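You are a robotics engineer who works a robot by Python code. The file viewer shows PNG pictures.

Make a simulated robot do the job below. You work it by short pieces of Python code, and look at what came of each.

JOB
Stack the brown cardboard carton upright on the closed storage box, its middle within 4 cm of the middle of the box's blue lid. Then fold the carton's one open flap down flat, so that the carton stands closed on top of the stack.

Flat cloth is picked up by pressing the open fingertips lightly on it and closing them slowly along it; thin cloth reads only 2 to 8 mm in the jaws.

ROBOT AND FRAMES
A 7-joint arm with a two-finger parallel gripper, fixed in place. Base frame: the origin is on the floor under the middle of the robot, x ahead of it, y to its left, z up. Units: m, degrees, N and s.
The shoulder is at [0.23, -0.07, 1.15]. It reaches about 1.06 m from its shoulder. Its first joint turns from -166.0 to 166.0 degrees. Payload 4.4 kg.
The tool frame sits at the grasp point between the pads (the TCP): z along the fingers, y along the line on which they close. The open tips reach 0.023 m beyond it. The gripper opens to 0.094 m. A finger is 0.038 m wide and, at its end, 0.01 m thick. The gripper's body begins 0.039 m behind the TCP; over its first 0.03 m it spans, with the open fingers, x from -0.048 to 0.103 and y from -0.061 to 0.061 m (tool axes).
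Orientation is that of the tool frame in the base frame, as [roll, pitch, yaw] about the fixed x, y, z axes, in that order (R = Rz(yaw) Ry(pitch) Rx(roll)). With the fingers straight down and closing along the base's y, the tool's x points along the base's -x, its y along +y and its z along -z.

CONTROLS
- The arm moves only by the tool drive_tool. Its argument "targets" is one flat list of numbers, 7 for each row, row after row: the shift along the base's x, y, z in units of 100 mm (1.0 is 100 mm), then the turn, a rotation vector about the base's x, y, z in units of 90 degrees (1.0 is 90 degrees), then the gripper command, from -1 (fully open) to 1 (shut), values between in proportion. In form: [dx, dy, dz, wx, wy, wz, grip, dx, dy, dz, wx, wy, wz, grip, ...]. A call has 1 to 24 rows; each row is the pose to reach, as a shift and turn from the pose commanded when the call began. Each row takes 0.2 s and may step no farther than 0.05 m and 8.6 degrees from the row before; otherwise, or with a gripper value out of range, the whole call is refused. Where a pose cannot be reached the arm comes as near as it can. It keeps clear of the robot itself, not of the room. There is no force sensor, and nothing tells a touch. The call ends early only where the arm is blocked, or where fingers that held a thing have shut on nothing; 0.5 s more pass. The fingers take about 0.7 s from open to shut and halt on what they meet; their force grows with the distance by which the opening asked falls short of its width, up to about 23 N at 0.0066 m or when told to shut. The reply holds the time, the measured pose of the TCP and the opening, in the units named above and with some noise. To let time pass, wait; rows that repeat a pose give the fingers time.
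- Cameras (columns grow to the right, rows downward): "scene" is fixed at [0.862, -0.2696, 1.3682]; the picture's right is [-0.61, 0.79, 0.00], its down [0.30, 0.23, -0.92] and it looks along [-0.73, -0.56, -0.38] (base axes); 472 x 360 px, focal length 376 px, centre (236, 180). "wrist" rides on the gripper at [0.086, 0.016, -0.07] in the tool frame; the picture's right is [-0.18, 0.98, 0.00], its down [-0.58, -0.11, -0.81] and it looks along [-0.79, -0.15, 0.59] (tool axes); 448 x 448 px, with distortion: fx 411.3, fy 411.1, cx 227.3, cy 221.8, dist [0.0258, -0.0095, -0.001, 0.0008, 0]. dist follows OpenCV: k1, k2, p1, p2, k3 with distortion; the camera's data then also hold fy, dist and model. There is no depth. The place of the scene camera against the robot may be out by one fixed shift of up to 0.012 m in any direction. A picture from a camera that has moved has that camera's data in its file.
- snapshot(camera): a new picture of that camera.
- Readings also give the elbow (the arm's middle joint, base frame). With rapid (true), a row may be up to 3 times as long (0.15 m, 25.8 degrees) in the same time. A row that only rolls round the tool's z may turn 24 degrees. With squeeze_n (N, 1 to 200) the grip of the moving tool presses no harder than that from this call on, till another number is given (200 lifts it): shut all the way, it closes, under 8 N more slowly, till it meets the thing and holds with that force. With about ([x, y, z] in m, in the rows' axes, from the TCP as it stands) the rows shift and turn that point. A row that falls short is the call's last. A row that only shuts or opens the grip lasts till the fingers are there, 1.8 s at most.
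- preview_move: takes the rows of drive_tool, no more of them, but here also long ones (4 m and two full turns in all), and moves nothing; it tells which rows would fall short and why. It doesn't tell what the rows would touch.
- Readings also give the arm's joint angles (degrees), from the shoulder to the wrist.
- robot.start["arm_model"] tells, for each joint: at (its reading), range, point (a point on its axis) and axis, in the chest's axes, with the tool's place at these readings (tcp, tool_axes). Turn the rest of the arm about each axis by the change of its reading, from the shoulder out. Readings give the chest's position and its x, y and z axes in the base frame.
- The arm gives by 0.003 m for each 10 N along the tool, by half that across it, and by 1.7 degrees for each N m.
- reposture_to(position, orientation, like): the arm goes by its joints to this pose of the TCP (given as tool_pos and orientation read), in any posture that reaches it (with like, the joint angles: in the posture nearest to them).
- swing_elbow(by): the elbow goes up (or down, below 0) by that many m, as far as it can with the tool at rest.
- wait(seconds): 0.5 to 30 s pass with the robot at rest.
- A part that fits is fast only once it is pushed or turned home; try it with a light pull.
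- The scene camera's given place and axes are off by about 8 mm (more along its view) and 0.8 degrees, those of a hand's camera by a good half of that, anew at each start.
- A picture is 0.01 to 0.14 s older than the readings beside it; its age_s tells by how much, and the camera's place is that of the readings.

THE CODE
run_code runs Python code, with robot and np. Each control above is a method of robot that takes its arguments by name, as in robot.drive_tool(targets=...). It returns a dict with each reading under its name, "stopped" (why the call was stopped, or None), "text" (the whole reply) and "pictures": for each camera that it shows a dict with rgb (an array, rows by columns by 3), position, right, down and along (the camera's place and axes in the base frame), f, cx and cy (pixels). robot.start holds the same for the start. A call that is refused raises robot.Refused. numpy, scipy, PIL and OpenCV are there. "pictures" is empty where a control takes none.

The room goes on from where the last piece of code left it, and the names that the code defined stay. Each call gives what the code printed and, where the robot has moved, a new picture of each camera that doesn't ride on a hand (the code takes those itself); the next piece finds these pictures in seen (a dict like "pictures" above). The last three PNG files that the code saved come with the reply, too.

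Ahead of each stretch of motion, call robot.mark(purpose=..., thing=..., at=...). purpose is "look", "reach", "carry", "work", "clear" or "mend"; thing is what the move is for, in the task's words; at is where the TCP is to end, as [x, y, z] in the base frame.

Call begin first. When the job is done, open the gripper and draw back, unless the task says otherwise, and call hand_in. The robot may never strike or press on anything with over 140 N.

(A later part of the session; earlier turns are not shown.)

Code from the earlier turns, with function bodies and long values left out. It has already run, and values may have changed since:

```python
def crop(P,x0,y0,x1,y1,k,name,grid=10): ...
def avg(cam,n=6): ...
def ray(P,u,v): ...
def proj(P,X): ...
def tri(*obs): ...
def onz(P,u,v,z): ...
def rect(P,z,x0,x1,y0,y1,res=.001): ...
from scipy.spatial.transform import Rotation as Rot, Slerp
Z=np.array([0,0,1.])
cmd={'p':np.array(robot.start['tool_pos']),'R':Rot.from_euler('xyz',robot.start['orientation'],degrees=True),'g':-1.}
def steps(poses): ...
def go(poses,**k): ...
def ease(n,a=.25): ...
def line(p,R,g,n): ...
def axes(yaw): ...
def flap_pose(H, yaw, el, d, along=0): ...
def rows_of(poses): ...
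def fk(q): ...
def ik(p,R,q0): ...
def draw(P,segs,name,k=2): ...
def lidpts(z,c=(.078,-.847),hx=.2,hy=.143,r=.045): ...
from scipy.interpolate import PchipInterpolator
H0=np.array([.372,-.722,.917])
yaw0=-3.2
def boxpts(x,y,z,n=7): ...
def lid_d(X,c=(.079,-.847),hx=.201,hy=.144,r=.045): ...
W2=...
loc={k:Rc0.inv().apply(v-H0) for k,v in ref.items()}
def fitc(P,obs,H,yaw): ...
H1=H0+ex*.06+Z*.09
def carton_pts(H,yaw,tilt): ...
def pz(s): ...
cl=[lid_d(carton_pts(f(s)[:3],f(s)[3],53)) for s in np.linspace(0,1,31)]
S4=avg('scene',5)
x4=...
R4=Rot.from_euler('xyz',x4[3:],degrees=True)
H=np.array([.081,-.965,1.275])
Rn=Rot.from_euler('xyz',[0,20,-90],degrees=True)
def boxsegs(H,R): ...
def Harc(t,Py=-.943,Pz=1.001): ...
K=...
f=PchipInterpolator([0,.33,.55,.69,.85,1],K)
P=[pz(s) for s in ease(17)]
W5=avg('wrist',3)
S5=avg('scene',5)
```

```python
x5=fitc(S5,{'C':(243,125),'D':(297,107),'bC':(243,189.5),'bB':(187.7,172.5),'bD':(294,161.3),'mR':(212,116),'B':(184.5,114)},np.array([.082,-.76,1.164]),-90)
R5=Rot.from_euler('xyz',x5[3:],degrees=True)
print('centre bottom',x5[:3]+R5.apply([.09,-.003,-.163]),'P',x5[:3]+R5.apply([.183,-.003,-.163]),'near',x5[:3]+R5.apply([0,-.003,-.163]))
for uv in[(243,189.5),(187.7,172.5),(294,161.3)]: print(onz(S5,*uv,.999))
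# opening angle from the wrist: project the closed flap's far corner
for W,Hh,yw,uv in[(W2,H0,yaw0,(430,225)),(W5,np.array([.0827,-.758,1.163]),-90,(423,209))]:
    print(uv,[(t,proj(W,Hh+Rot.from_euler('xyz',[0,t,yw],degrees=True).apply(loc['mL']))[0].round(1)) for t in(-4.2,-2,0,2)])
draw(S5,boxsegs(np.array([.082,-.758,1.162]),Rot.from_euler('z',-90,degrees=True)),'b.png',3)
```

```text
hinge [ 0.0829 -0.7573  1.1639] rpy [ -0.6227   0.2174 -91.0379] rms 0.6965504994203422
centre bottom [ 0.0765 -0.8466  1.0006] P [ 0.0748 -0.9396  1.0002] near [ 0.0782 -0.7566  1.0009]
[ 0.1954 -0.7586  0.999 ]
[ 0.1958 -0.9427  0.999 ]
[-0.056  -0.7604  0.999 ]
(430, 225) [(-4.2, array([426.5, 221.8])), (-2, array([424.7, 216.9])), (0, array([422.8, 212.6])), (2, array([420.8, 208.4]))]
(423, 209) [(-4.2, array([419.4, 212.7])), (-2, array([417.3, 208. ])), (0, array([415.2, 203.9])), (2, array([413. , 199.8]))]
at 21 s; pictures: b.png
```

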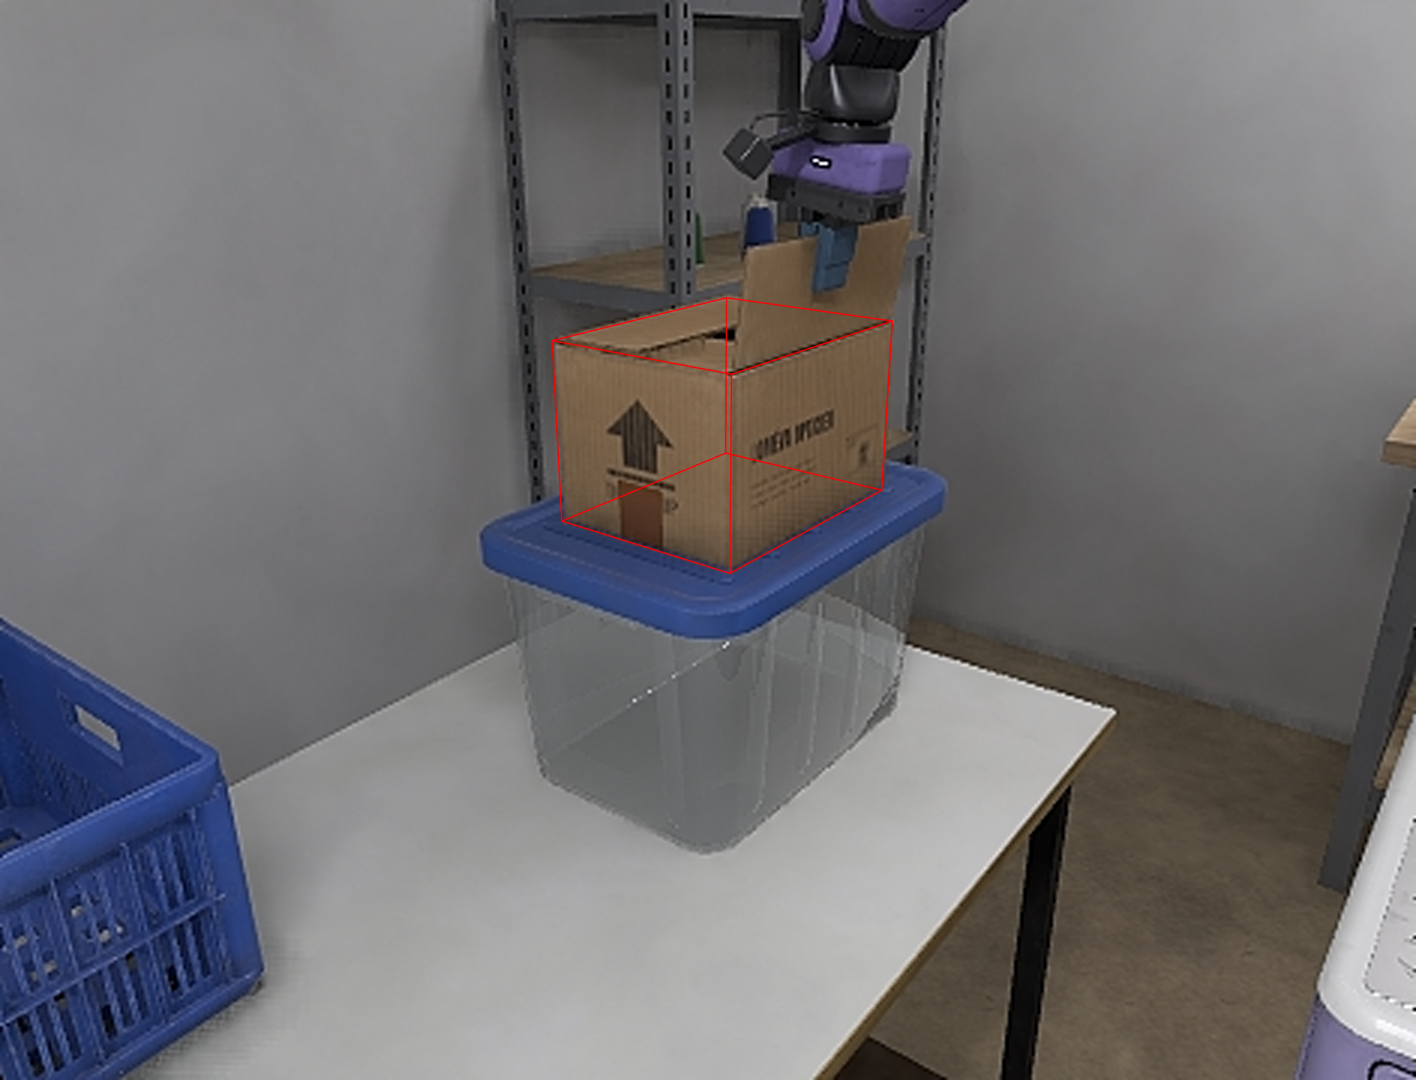

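```python
HF=np.array([.082,-.758,1.163]);Rf=cmd['R']
def tip_pose(th,r,R=Rf):
    t=np.radians(th);return HF+np.array([0,-r*np.cos(t),r*np.sin(t)])-R.apply([0,-.047,.023])
pe=tip_pose(108,.06);p0=cmd['p'].copy()
robot.mark(purpose="clear",thing="the brown cardboard carton",at=[float(x) for x in pe])
P=[(p0,Rf,.4)]+[(p0+(pe-p0)*s,Rf,g) for s,g in[(.15,-.2),(.45,-.7),(.8,-1),(1,-1)]]
r=go(P)
W6=avg('wrist',3);S6=avg('scene',5)
crop(W6,0,0,448,448,2,'a.png',20);crop(S6,150,50,330,220,6,'b.png')
```

```text
t: 22.3
tool_pos: [0.0816, -0.7808, 1.2481]
orientation: [172.1, 0.0, -0.2]
opening: 0.0937
joint angles: [76.9, 40.2, -44.4, 74.4, 32.1, 69.4, 57.9]
elbow: [0.2751, -0.3951, 1.4869]
joints allow a turn about the tool's z of: [130.0, -280.0]
chest position: [0.2316, -0.0016, 1.1498]
chest axes: [[1.0, 0.0, -0.0007], [0.0, 1.0, 0.0014], [0.0007, -0.0014, 1.0]]
stopped None cmd [ 0.082  -0.7828  1.2494] [172.   0.   0.]
at 22 s; pictures: scene, a.png, b.png
```

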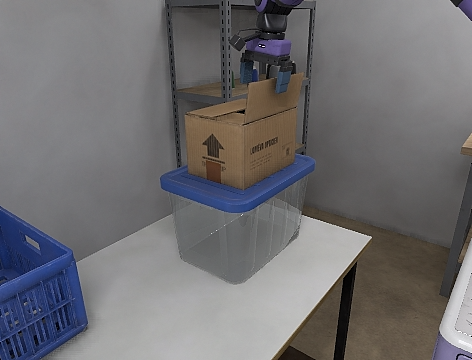

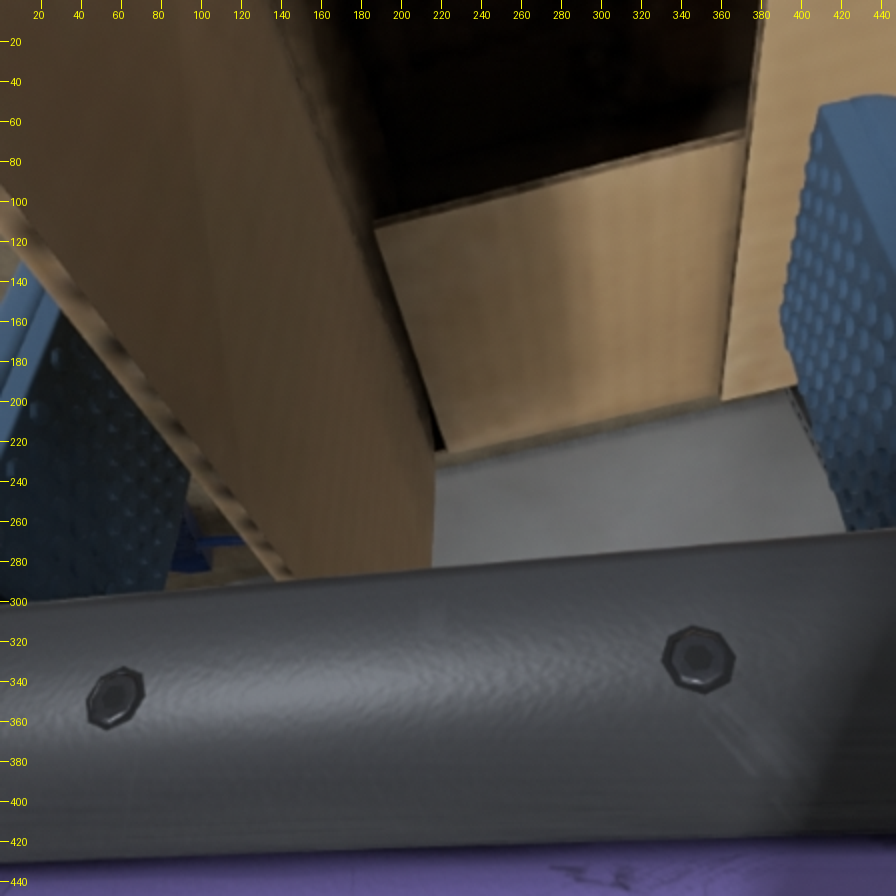

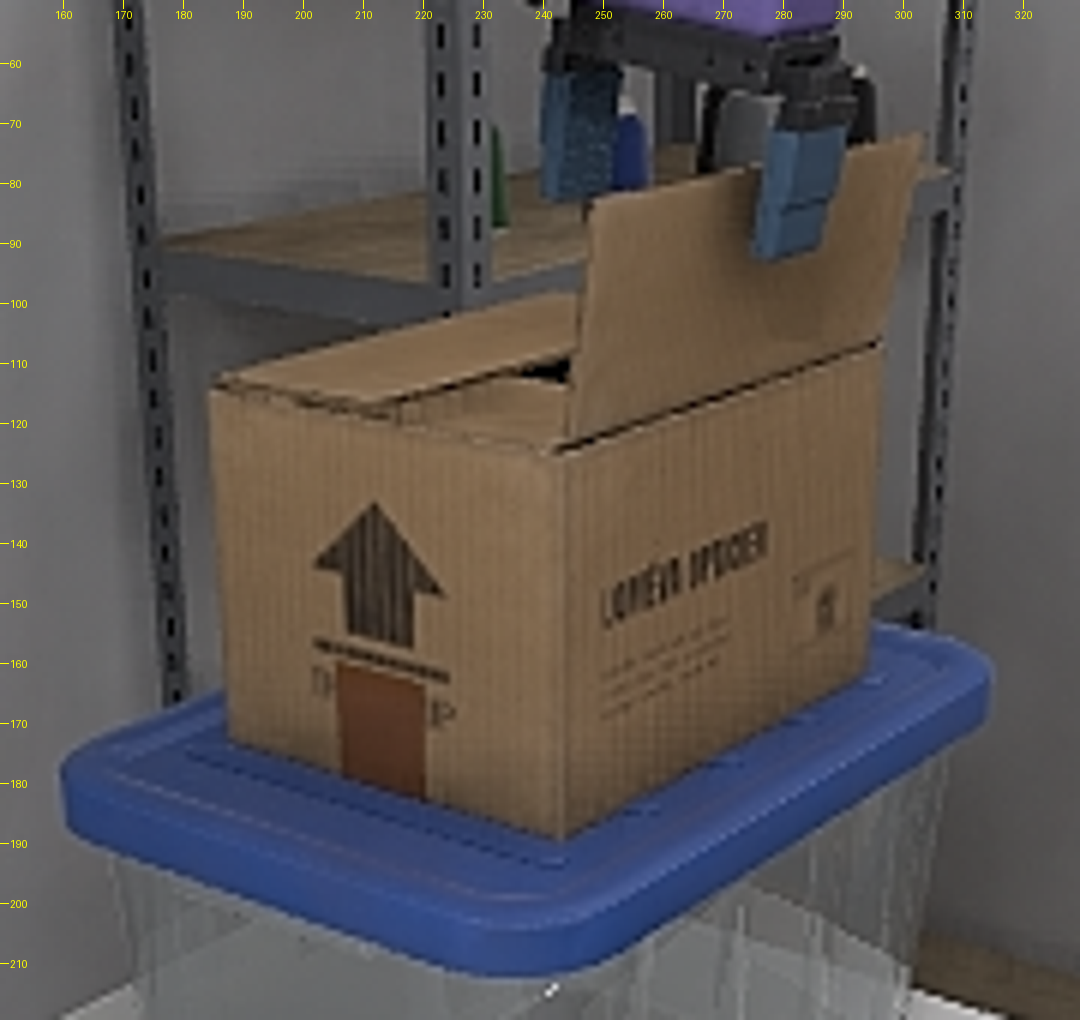

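```python
print(tri((W5,423,209),(W6,361,199.5)))
P=[(tip_pose(108+(3.2-108)*s,.06+.004*s),Rf,-1) for s in ease(14)];print(steps(P))
pv=robot.preview_move(targets=rows_of(P))['text'];print(pv)
if 'every row' in pv:
    robot.mark(purpose="work",thing="the carton's open flap",at=[float(x) for x in P[-1][0]])
    r=go(P)
    W7=avg('wrist',3);S7=avg('scene',5)
    crop(W7,0,0,448,448,2,'a.png',20);crop(S7,150,50,330,220,6,'b.png')
```

```text
(array([-0.0471, -0.8558,  1.1626]), [0.0005, 0.0005])
(14, np.float64(0.010959511169494425), np.float64(0.0))
every row is in reach
t: 25.4
tool_pos: [0.0805, -0.8646, 1.1946]
orientation: [172.2, 0.0, -0.2]
opening: 0.0937
joint angles: [83.2, 52.5, -40.9, 57.1, 35.6, 73.0, 62.1]
elbow: [0.2508, -0.4615, 1.4097]
joints allow a turn about the tool's z of: [120.0, -260.0]
chest position: [0.2316, -0.0019, 1.1498]
chest axes: [[1.0, 0.0, -0.0007], [0.0, 1.0, 0.0016], [0.0007, -0.0016, 1.0]]
stopped None cmd [ 0.082  -0.8652  1.1959] [172.   0.   0.]
at 25 s; pictures: scene, a.png, b.png
```

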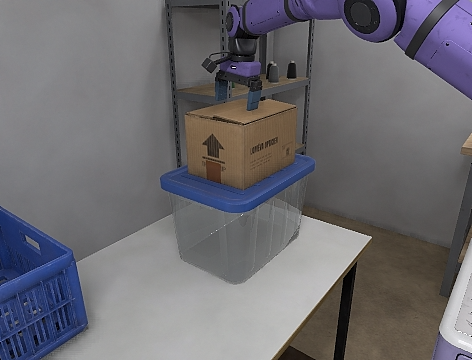

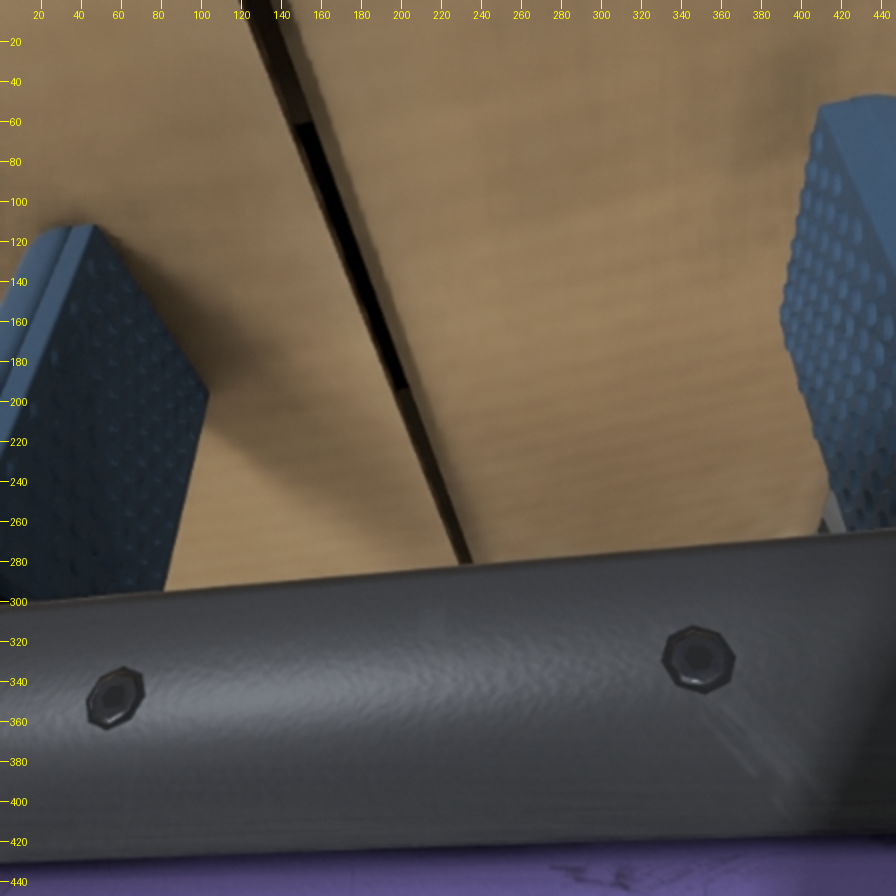

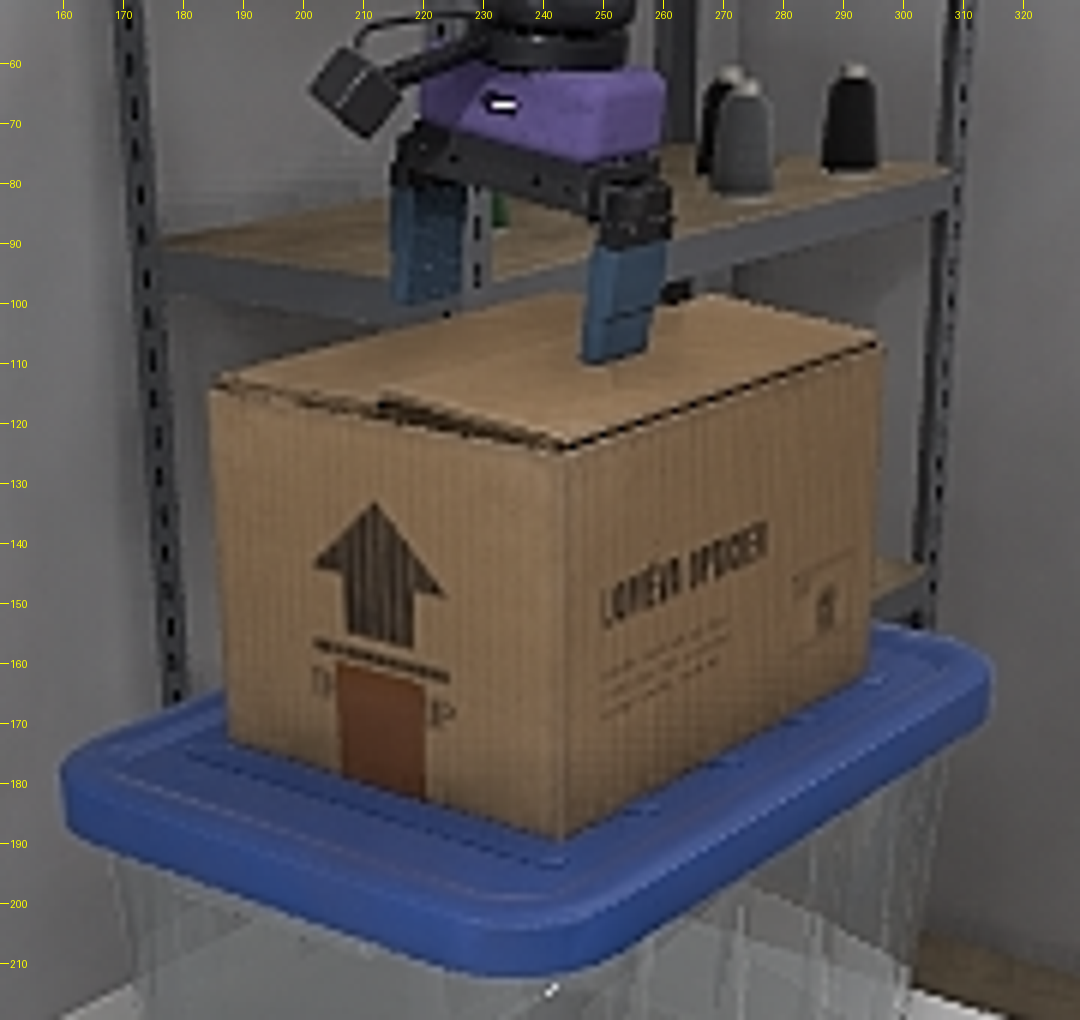

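```python
p=cmd['p']-Z*.002
robot.mark(purpose="work",thing="the carton's open flap",at=[float(x) for x in p])
r=go([(p,Rf,-1)])
S8=avg('scene',4)
pe=p+[0,.17,.15];c=p+[0,.01,.12]
robot.mark(purpose="clear",thing="the brown cardboard carton",at=[float(x) for x in pe])
P=[((1-s)**2*p+2*s*(1-s)*c+s*s*pe,Rf,-1) for s in ease(10)];print(steps(P))
r=go(P)
W9=avg('wrist',3);S9=avg('scene',6)
crop(W9,0,0,448,448,2,'a.png',20);crop(S8,150,50,330,220,6,'b.png');crop(S9,150,50,330,220,6,'c.png')
```

```text
t: 25.9
tool_pos: [0.0809, -0.864, 1.1933]
orientation: [172.1, 0.0, -0.2]
opening: 0.0937
joint angles: [83.2, 52.5, -40.8, 57.4, 35.7, 72.7, 61.9]
elbow: [0.2508, -0.4615, 1.4097]
joints allow a turn about the tool's z of: [120.0, -260.0]
chest position: [0.2316, -0.0019, 1.1498]
chest axes: [[1.0, 0.0, -0.0007], [0.0, 1.0, 0.0016], [0.0007, -0.0016, 1.0]]
stopped None cmd [ 0.082  -0.8652  1.1939] [172.   0.   0.]
(10, np.float64(0.03593338915739709), np.float64(0.0))
t: 28.3
tool_pos: [0.0822, -0.694, 1.3438]
orientation: [172.1, 0.1, -0.2]
opening: 0.0937
joint angles: [70.3, 27.1, -49.9, 82.3, 25.0, 73.2, 58.4]
elbow: [0.2795, -0.3054, 1.5527]
joints allow a turn about the tool's z of: [140.0, -250.0]
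chest position: [0.2317, -0.0015, 1.1498]
chest axes: [[1.0, 0.0, -0.0008], [0.0, 1.0, 0.0012], [0.0008, -0.0012, 1.0]]
stopped None cmd [ 0.082  -0.6952  1.3439] [172.   0.   0.]
at 28 s; pictures: scene, a.png, b.png, c.png
```

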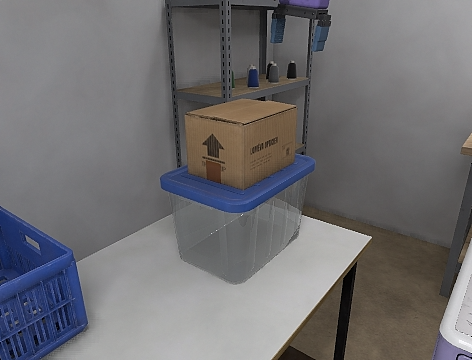

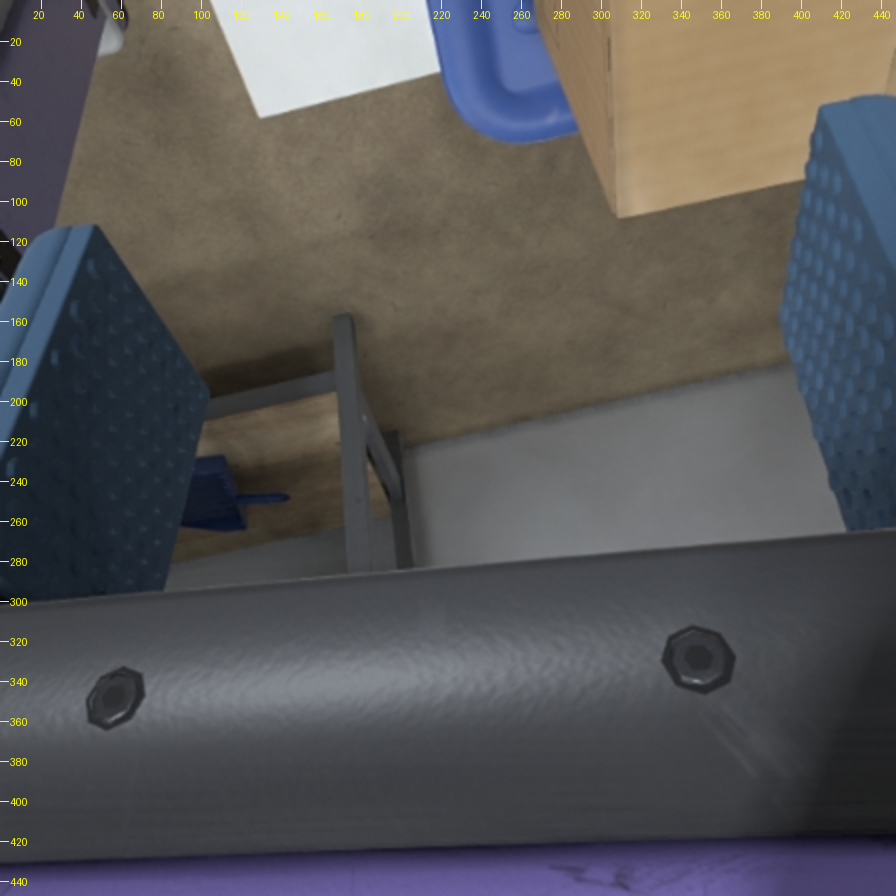

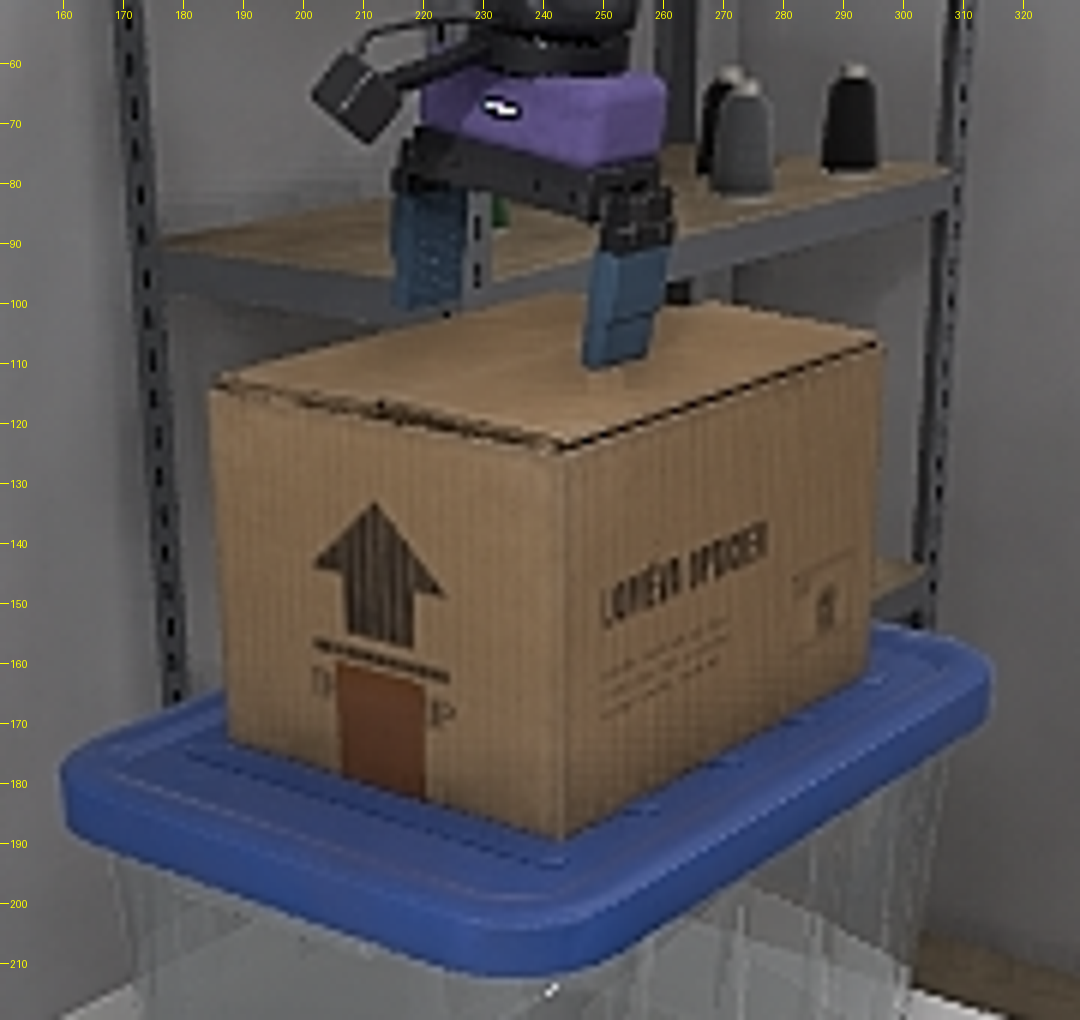

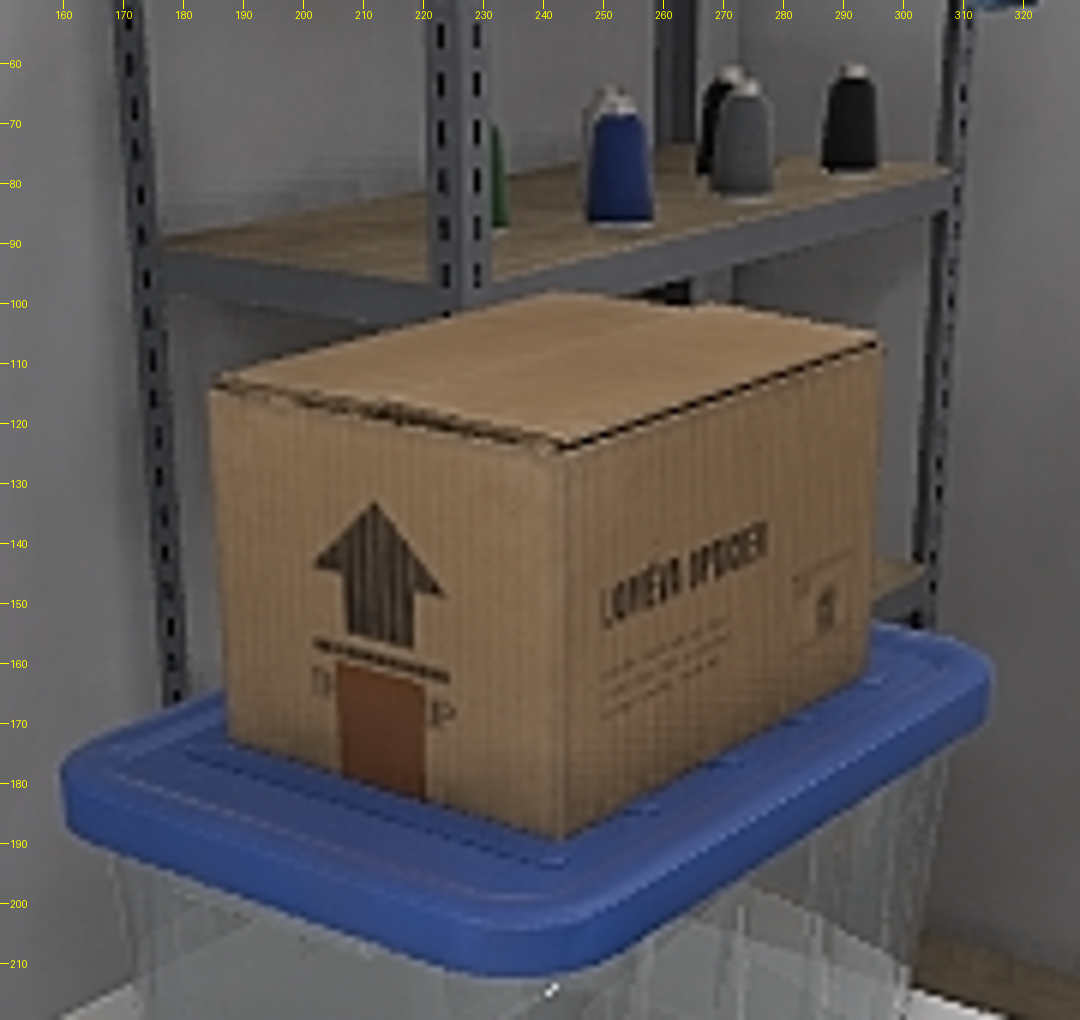

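Request:
hand_in()

```text
Handed in.
```

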